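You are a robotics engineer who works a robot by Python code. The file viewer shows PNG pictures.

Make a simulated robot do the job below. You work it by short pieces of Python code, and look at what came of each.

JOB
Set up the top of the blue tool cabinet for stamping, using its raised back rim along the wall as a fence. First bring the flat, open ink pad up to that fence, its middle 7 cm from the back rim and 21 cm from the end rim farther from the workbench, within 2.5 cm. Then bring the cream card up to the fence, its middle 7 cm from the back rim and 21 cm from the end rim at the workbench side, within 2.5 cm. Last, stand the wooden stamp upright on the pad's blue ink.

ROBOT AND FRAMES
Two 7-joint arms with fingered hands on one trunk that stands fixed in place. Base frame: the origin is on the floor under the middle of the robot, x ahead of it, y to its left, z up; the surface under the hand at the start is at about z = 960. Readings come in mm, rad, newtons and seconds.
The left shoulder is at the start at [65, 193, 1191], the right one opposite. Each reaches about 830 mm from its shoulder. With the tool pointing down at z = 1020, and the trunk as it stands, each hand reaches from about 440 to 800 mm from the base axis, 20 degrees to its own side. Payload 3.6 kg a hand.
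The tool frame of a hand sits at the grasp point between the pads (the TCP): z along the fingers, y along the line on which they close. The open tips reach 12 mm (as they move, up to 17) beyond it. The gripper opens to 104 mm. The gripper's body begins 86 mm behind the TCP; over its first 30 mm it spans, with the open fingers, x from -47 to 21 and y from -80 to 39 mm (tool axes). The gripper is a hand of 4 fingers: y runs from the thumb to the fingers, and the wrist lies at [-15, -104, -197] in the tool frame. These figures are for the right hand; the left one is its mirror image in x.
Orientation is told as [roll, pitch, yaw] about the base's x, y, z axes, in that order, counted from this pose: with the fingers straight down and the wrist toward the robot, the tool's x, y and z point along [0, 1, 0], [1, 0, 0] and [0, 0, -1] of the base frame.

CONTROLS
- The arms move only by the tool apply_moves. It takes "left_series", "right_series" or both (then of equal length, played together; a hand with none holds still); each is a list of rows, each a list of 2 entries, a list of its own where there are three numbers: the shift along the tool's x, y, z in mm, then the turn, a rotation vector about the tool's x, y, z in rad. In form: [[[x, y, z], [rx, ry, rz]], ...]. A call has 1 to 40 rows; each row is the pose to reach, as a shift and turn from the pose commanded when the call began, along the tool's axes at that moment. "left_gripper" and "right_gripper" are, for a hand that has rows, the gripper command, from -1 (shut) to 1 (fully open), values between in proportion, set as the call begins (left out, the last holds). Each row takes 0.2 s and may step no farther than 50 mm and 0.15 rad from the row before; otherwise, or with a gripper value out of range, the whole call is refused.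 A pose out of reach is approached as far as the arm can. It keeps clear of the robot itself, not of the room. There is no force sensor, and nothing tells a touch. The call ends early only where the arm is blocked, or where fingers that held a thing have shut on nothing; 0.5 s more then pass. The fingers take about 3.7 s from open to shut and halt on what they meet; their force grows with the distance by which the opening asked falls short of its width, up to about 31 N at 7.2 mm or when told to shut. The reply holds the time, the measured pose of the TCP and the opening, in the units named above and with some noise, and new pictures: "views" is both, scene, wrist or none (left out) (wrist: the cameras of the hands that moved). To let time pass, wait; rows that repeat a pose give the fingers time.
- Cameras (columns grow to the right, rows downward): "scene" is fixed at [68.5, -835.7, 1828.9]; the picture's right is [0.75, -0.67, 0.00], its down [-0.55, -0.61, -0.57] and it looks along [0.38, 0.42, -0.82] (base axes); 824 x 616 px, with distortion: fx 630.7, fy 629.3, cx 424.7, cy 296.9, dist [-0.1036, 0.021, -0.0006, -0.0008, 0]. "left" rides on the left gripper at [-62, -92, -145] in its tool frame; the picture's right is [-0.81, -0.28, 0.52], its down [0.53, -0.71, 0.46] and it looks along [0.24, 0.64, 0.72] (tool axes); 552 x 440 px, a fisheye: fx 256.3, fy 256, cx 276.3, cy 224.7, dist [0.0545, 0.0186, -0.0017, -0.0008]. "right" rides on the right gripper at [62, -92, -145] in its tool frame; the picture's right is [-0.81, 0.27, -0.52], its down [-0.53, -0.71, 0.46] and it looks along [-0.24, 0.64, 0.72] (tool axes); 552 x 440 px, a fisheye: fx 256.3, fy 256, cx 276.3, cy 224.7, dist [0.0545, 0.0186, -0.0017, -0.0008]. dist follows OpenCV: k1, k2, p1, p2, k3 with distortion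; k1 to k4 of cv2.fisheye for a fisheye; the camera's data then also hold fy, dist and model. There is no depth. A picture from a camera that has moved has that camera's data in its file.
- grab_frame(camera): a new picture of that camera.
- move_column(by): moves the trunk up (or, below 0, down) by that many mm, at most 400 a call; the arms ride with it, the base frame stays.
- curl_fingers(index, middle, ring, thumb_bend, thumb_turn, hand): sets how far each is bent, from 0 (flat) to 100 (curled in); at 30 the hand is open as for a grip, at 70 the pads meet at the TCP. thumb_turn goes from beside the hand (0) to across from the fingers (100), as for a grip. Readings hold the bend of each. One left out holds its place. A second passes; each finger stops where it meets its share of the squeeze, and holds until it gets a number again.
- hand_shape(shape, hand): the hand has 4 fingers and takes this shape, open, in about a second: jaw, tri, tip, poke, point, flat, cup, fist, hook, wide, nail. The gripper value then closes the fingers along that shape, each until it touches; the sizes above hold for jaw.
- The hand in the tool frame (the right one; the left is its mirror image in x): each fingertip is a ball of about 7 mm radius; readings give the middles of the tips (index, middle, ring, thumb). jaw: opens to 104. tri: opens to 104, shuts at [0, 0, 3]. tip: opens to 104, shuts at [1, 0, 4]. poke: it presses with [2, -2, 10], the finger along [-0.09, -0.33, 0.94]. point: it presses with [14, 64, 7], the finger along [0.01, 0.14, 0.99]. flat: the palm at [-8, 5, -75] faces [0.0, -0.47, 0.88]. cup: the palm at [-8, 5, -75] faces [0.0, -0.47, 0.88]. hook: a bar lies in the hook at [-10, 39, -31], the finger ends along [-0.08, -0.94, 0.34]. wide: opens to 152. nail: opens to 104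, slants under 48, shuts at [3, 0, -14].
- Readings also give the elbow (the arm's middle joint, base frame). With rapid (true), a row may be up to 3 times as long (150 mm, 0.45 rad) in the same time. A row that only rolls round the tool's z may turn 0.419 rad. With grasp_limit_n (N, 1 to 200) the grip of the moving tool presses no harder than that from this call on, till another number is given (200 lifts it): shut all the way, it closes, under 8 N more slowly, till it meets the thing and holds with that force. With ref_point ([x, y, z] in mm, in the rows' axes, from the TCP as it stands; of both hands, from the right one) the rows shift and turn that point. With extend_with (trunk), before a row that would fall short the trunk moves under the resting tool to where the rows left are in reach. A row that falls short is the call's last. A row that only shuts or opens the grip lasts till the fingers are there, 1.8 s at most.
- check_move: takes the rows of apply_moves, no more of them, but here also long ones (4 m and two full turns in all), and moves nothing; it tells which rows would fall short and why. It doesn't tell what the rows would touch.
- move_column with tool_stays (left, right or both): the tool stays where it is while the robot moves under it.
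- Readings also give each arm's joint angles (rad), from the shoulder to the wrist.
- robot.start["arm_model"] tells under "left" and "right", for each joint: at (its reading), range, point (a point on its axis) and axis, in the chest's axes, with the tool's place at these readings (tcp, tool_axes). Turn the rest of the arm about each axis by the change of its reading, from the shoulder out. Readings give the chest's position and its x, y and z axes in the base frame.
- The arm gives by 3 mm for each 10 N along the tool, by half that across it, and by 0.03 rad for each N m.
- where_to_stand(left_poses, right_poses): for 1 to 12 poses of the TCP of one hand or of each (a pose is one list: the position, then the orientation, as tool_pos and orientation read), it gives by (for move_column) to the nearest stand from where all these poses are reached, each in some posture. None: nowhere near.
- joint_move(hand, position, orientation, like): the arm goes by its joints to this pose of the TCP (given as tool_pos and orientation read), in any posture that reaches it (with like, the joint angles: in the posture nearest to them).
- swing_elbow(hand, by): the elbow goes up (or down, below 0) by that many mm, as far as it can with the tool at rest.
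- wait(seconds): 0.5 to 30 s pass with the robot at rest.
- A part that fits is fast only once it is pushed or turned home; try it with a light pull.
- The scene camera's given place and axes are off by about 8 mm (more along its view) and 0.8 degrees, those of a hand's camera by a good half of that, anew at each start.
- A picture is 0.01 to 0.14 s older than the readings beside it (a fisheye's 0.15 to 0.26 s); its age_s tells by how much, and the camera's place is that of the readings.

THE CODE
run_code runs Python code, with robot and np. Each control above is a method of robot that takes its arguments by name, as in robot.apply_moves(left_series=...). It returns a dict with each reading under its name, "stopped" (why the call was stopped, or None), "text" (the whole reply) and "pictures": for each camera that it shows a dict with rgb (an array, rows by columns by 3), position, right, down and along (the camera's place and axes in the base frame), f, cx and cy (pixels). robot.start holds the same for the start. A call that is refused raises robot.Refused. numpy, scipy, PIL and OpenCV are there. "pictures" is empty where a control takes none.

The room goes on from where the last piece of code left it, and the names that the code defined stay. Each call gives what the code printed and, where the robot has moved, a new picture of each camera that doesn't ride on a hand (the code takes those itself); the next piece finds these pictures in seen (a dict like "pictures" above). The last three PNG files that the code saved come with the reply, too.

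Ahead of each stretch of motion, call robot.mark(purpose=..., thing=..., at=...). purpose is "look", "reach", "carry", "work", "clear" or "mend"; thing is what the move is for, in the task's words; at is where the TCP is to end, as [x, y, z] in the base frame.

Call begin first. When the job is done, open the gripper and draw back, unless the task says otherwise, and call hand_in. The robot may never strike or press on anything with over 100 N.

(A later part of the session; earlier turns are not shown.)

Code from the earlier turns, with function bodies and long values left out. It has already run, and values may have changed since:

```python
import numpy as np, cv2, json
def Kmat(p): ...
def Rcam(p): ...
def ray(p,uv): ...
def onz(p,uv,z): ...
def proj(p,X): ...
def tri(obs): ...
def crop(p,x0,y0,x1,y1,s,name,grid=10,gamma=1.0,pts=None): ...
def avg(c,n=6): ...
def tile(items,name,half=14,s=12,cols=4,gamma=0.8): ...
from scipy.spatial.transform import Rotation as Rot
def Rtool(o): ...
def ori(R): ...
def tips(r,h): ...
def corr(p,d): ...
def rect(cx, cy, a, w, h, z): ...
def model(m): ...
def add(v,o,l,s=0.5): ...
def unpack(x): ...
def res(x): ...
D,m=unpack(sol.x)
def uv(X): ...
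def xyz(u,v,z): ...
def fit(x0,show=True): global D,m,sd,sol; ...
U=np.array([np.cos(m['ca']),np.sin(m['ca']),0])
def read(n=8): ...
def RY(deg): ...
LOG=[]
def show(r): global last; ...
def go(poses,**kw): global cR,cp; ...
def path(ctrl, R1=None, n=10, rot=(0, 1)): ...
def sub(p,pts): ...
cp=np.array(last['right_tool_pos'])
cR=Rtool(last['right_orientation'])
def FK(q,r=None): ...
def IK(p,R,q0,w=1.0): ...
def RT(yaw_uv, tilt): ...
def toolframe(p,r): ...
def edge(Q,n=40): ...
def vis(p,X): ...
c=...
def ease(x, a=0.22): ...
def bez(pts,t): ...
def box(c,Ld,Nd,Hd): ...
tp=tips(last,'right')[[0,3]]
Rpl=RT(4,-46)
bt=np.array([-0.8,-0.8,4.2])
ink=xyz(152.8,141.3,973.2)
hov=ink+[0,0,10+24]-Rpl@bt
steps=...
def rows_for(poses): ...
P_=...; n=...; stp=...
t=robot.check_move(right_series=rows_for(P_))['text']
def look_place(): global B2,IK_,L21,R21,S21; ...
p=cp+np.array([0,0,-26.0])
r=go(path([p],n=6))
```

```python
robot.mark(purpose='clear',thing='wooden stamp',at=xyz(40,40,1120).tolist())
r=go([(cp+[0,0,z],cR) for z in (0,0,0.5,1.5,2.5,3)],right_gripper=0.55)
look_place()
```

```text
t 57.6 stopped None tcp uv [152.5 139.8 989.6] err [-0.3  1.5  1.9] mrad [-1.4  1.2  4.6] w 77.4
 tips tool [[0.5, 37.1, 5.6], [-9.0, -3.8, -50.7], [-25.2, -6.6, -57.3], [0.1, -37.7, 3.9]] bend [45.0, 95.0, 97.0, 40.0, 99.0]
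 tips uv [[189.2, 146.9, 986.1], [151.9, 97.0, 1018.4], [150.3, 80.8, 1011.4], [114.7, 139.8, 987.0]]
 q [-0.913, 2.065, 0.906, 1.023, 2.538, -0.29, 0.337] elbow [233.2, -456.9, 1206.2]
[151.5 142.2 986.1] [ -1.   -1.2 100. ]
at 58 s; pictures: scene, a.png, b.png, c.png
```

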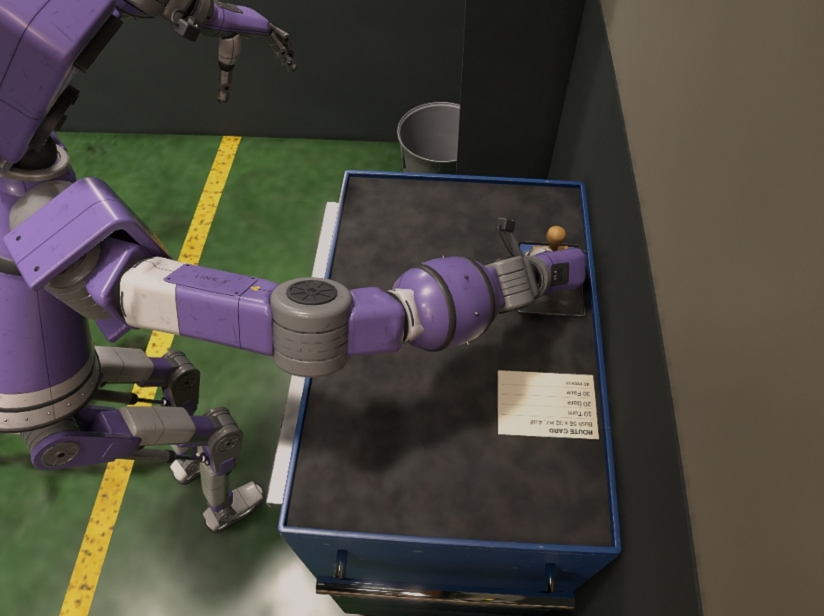

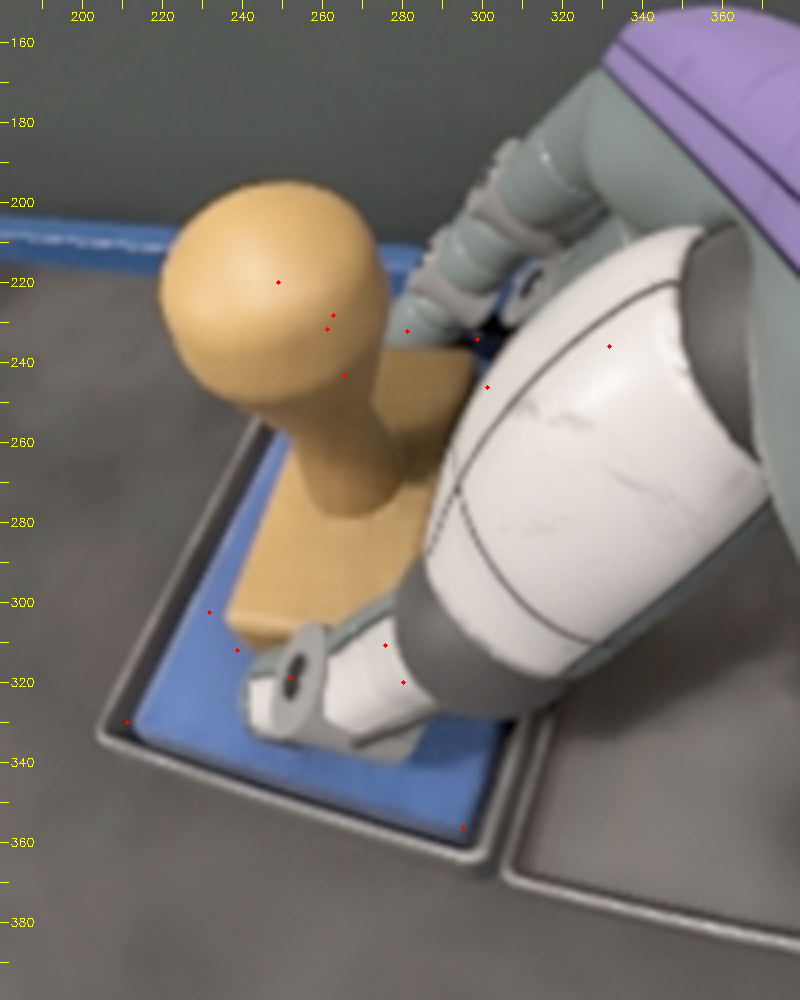

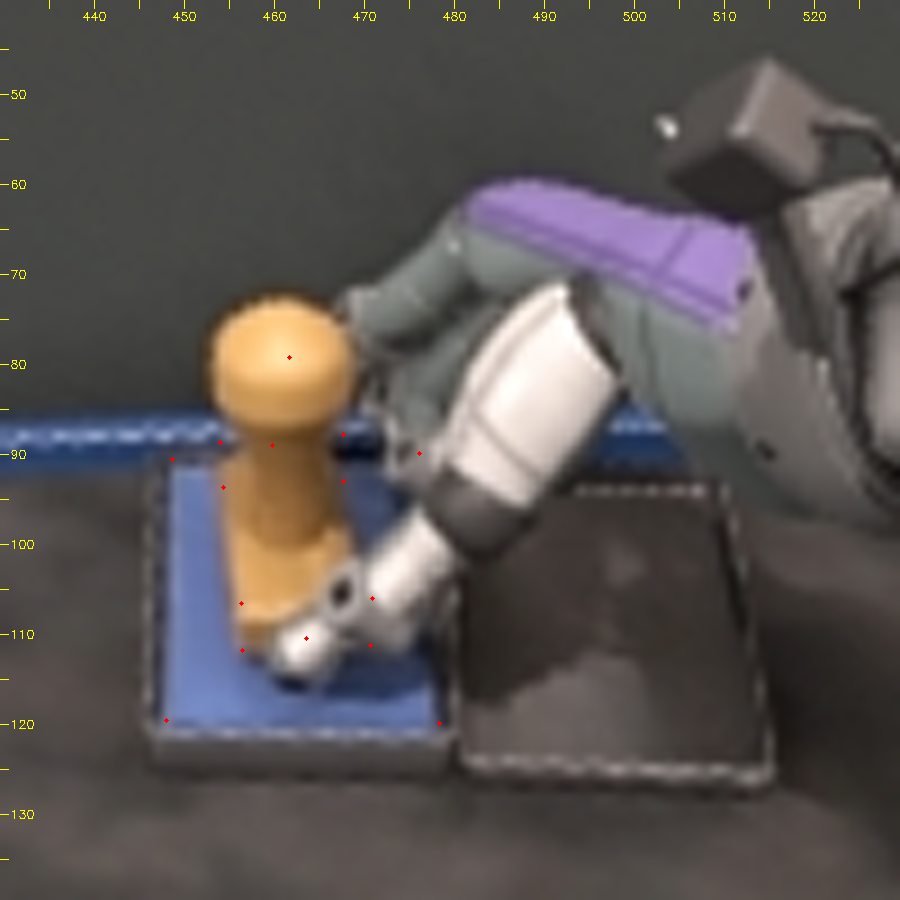

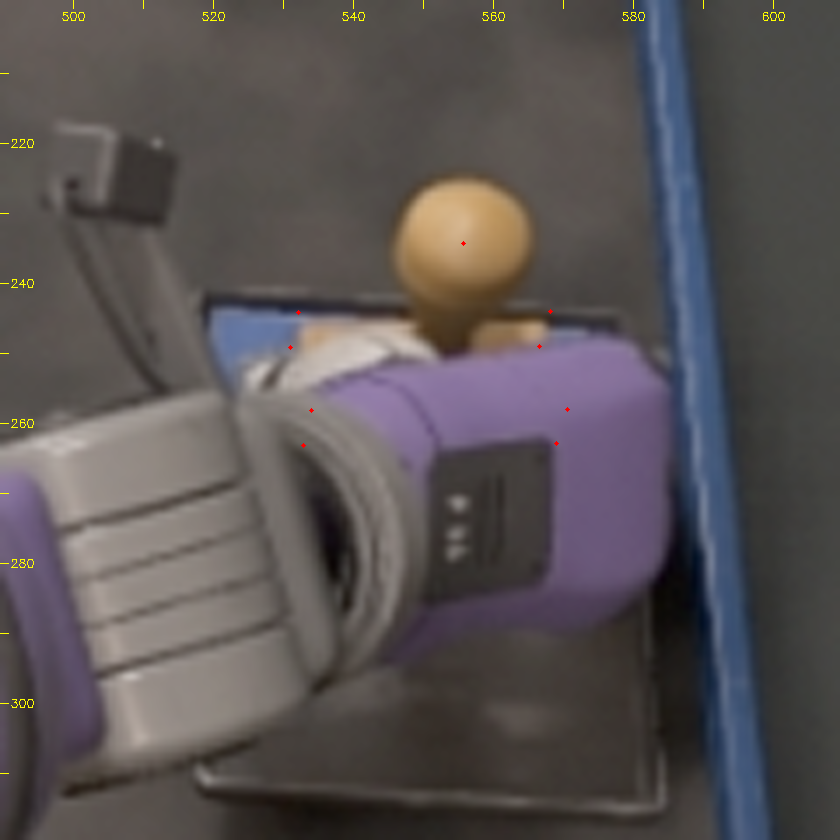

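```python
r=robot.wait(seconds=0.6); show(r); print(r['chest position']); print(r['text'][-300:])
look_place()
```

```text
t 58.3 stopped None tcp uv [152.5 139.6 989.7] err [-0.4  1.4  2. ] mrad [-1.4  1.2  4.6] w 77.3
 tips tool [[0.0, 47.4, 3.8], [-8.7, -4.2, -47.1], [-24.8, -6.3, -55.3], [-0.3, -48.8, 3.2]] bend [39.0, 93.0, 95.0, 40.0, 99.0]
 tips uv [[199.6, 145.9, 987.1], [151.3, 99.6, 1016.2], [150.5, 82.4, 1010.4], [103.7, 138.1, 987.3]]
 q [-0.913, 2.065, 0.906, 1.023, 2.538, -0.29, 0.337] elbow [233.2, -456.9, 1206.2]
[47.6, 0.4, 1200.5]
, -6.3, -55.3], [-0.3, -48.8, 3.2]]
right_joint angles: [-0.913, 2.065, 0.906, 1.023, 2.538, -0.29, 0.337]
right_elbow: [233.2, -456.9, 1206.2]
trunk travel left (down, up): [-423.0, 113.0]
chest position: [47.6, 0.4, 1200.5]
chest axes: [[0.897, 0.0, -0.4419], [0.0, 1.0, 0.0], [0.4419, 0.0, 0.897]]
[151.5 142.  986.2] [ -1.   -1.2 100. ]
at 58 s; pictures: scene, a.png, b.png, c.png
```

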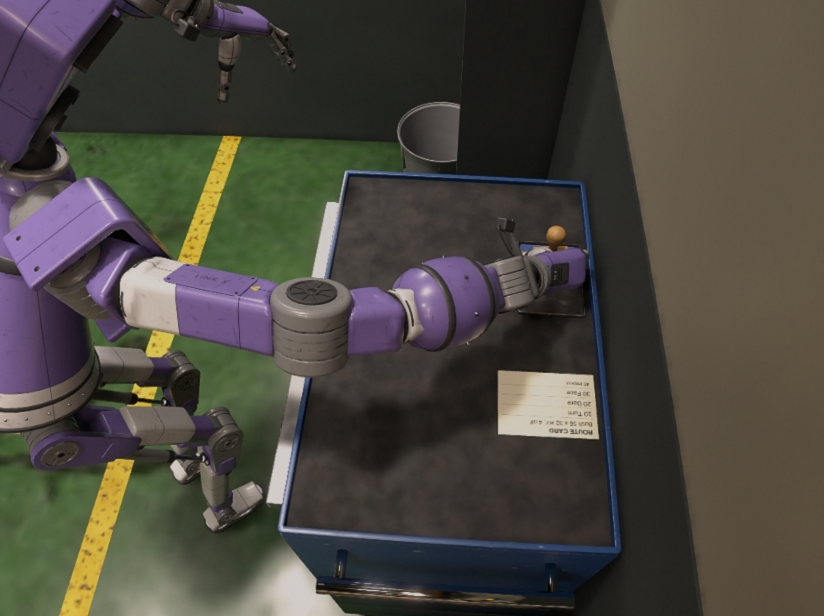

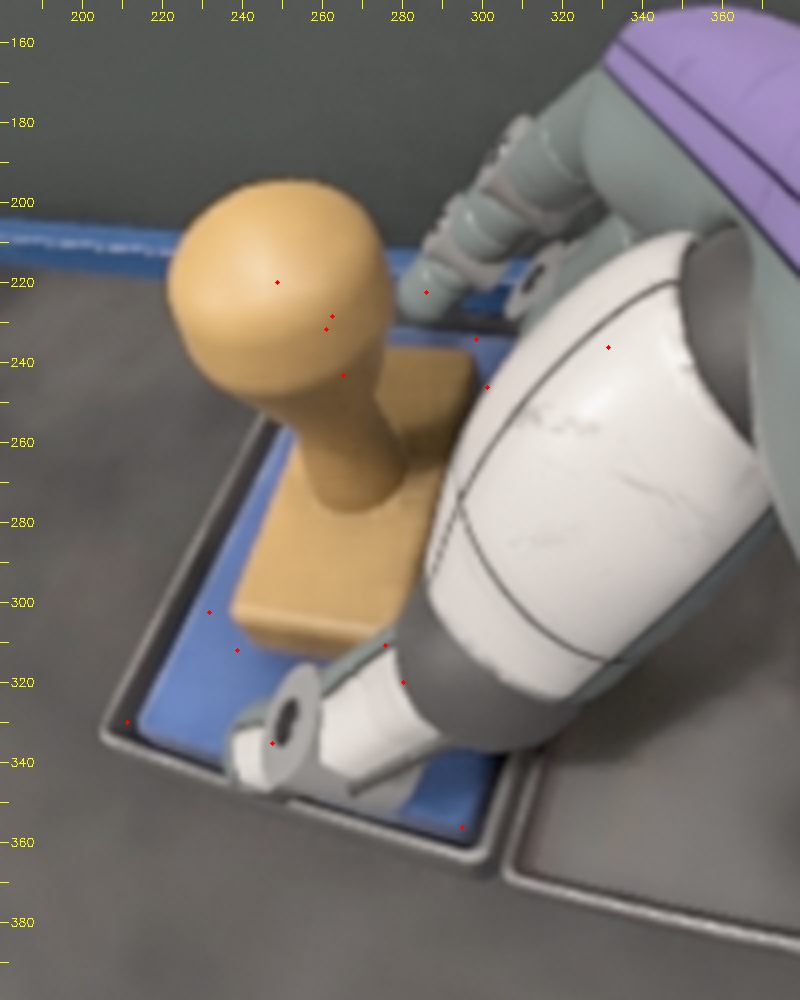

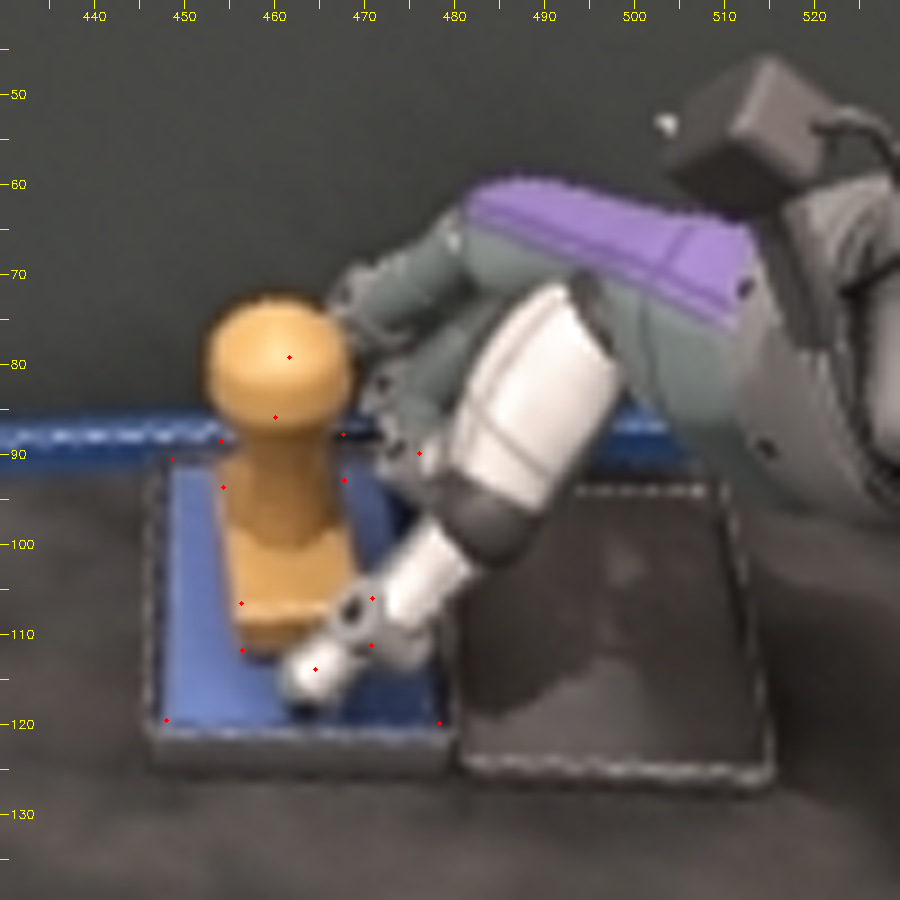

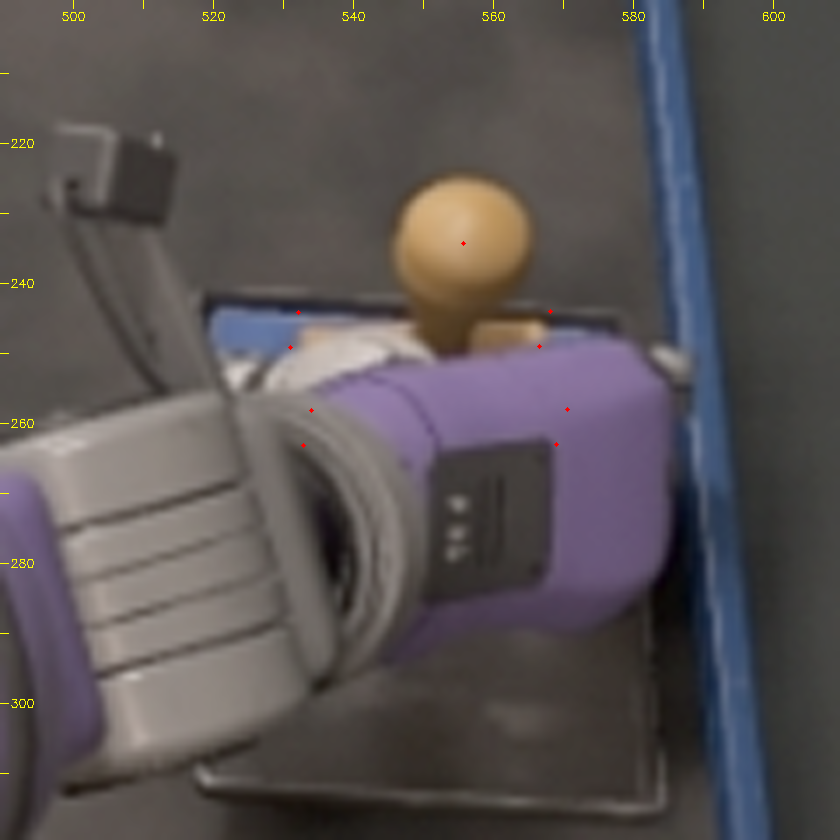

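```python
end=xyz(-10,10,1130)
robot.mark(purpose='clear',thing='wooden stamp',at=end.tolist())
P_=path([cp-60*cR[:,2],cp-120*cR[:,2],cp-150*cR[:,2]-30*U,end],RT(20,-25),n=11,rot=(.35,1))
t=robot.check_move(right_series=rows_for(P_))['text']; assert 'every row is in reach' in t,t
r=go(P_)
S22,L22,R22=avg('scene',5),avg('left',3),avg('right',3)
crop(S22,500,215,610,325,8,'a.png',grid=5,gamma=.7)
crop(L22,430,55,530,140,8,'b.png',grid=5,gamma=.9)
crop(R22,0,0,552,440,2,'c.png',grid=20,gamma=.8)
Sc=corr(S22,D[0]); In=model(m)['in']
def dists(X):
    X=np.array(X); f=lambda a,b:abs(np.cross(b-a,X-a)[2])/np.linalg.norm(b-a)
    return dict(back=f(In[1],In[2]),far=f(In[0],In[1]),bench=f(In[2],In[3]))
cc=onz(Sc,sub(S22,[(497.2,369.8),(592.8,374.6),(598.8,438.8),(497.5,434)]),959.5); print('card',dists(cc.mean(0)))
```

```text
t 60.9 stopped None tcp uv [ -10.3   10.  1131.6] err [-0.2  0.2  1.6] mrad [ 1.7 -7.4 -1.7] w 77.2
 tips tool [[0.0, 47.4, 3.8], [-8.7, -4.2, -47.1], [-24.8, -6.3, -55.3], [-0.3, -48.8, 3.2]] bend [39.0, 93.0, 95.0, 40.0, 98.0]
 tips uv [[33.8, 27.6, 1128.4], [-4.9, -17.9, 1170.5], [-0.7, -35.6, 1171.0], [-56.5, -5.6, 1128.3]]
 q [0.155, 1.44, 0.787, 1.791, 1.499, -1.302, 0.721] elbow [80.5, -505.3, 1165.8]
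card {'back': np.float64(81.30093005405332), 'far': np.float64(455.29539938408163), 'bench': np.float64(205.75517588755312)}
at 61 s; pictures: scene, a.png, b.png, c.png
```

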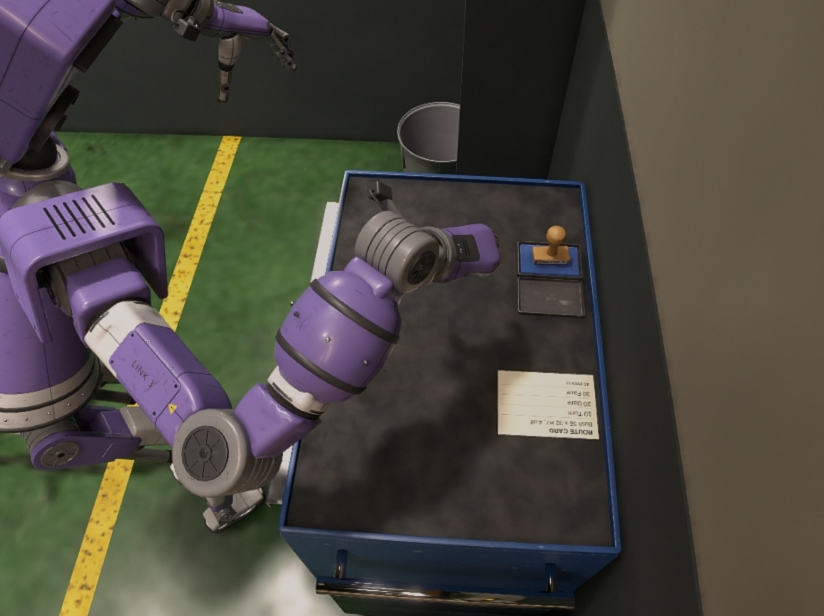

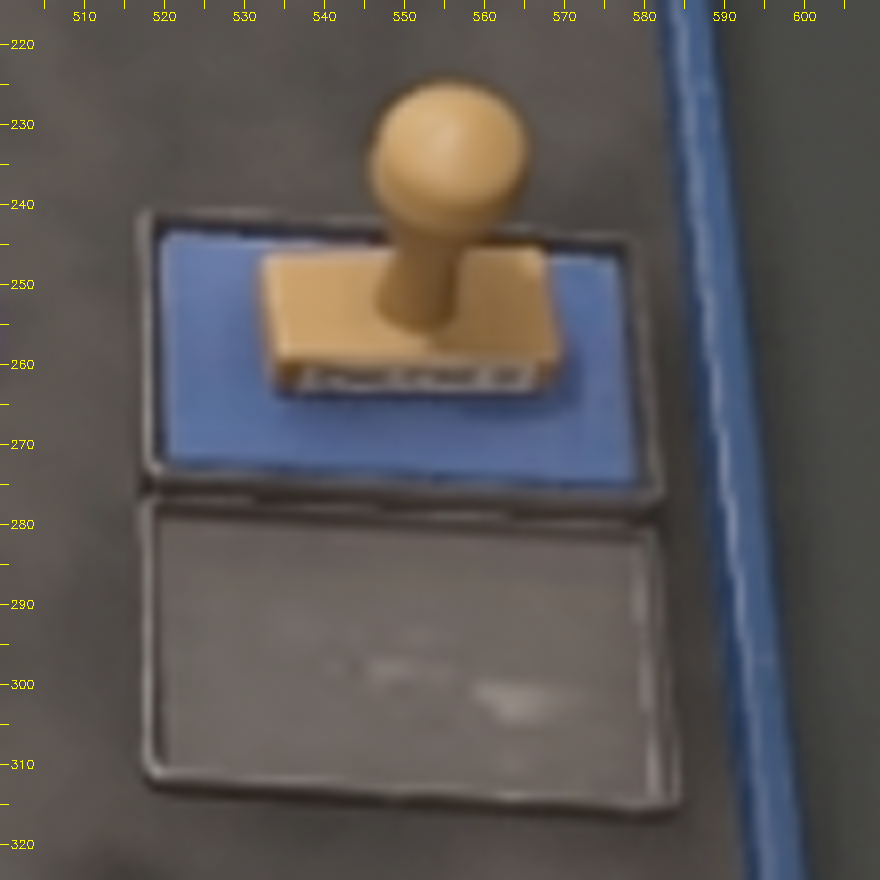

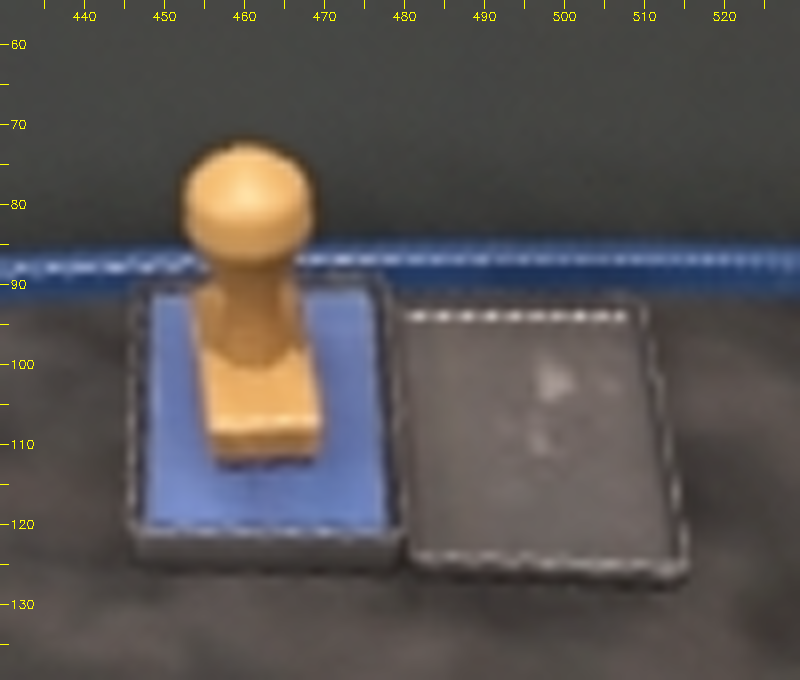

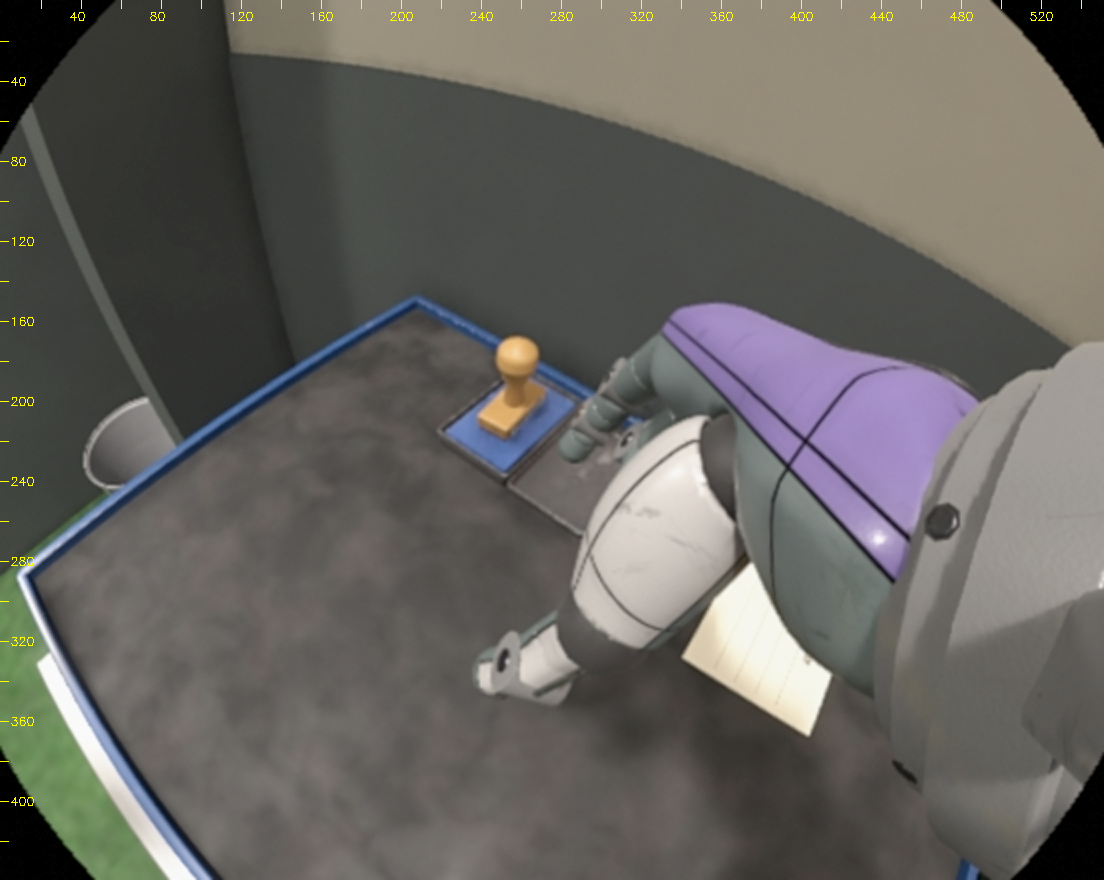

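```python
a=onz(Sc,[(517.5,241),(578.6,244.2)],m['oz']); b=onz(Sc,[(584.3,316),(517.8,312)],m['lz'])
print('pad',dists(np.vstack([a,b]).mean(0)))
print('ink',dists(onz(Sc,[(520,243.4),(576.6,246.8),(579,275.2),(520.3,272)],m['pz']).mean(0)))
print('knob',uv(tri([(Sc,(555.6,234.3)),(corr(L22,D[1]),(460.5,80))])[0]))
```

```text
pad {'back': np.float64(68.37396500698503), 'far': np.float64(225.82149569611593), 'bench': np.float64(435.2290795755189)}
ink {'back': np.float64(67.96130932287998), 'far': np.float64(189.13917998736636), 'bench': np.float64(471.9113952842684)}
knob [ 152.   143.6 1035.7]
at 61 s; pictures: none, as the robot has not moved
```

Request:
hand_in()

```text
Handed in.
```

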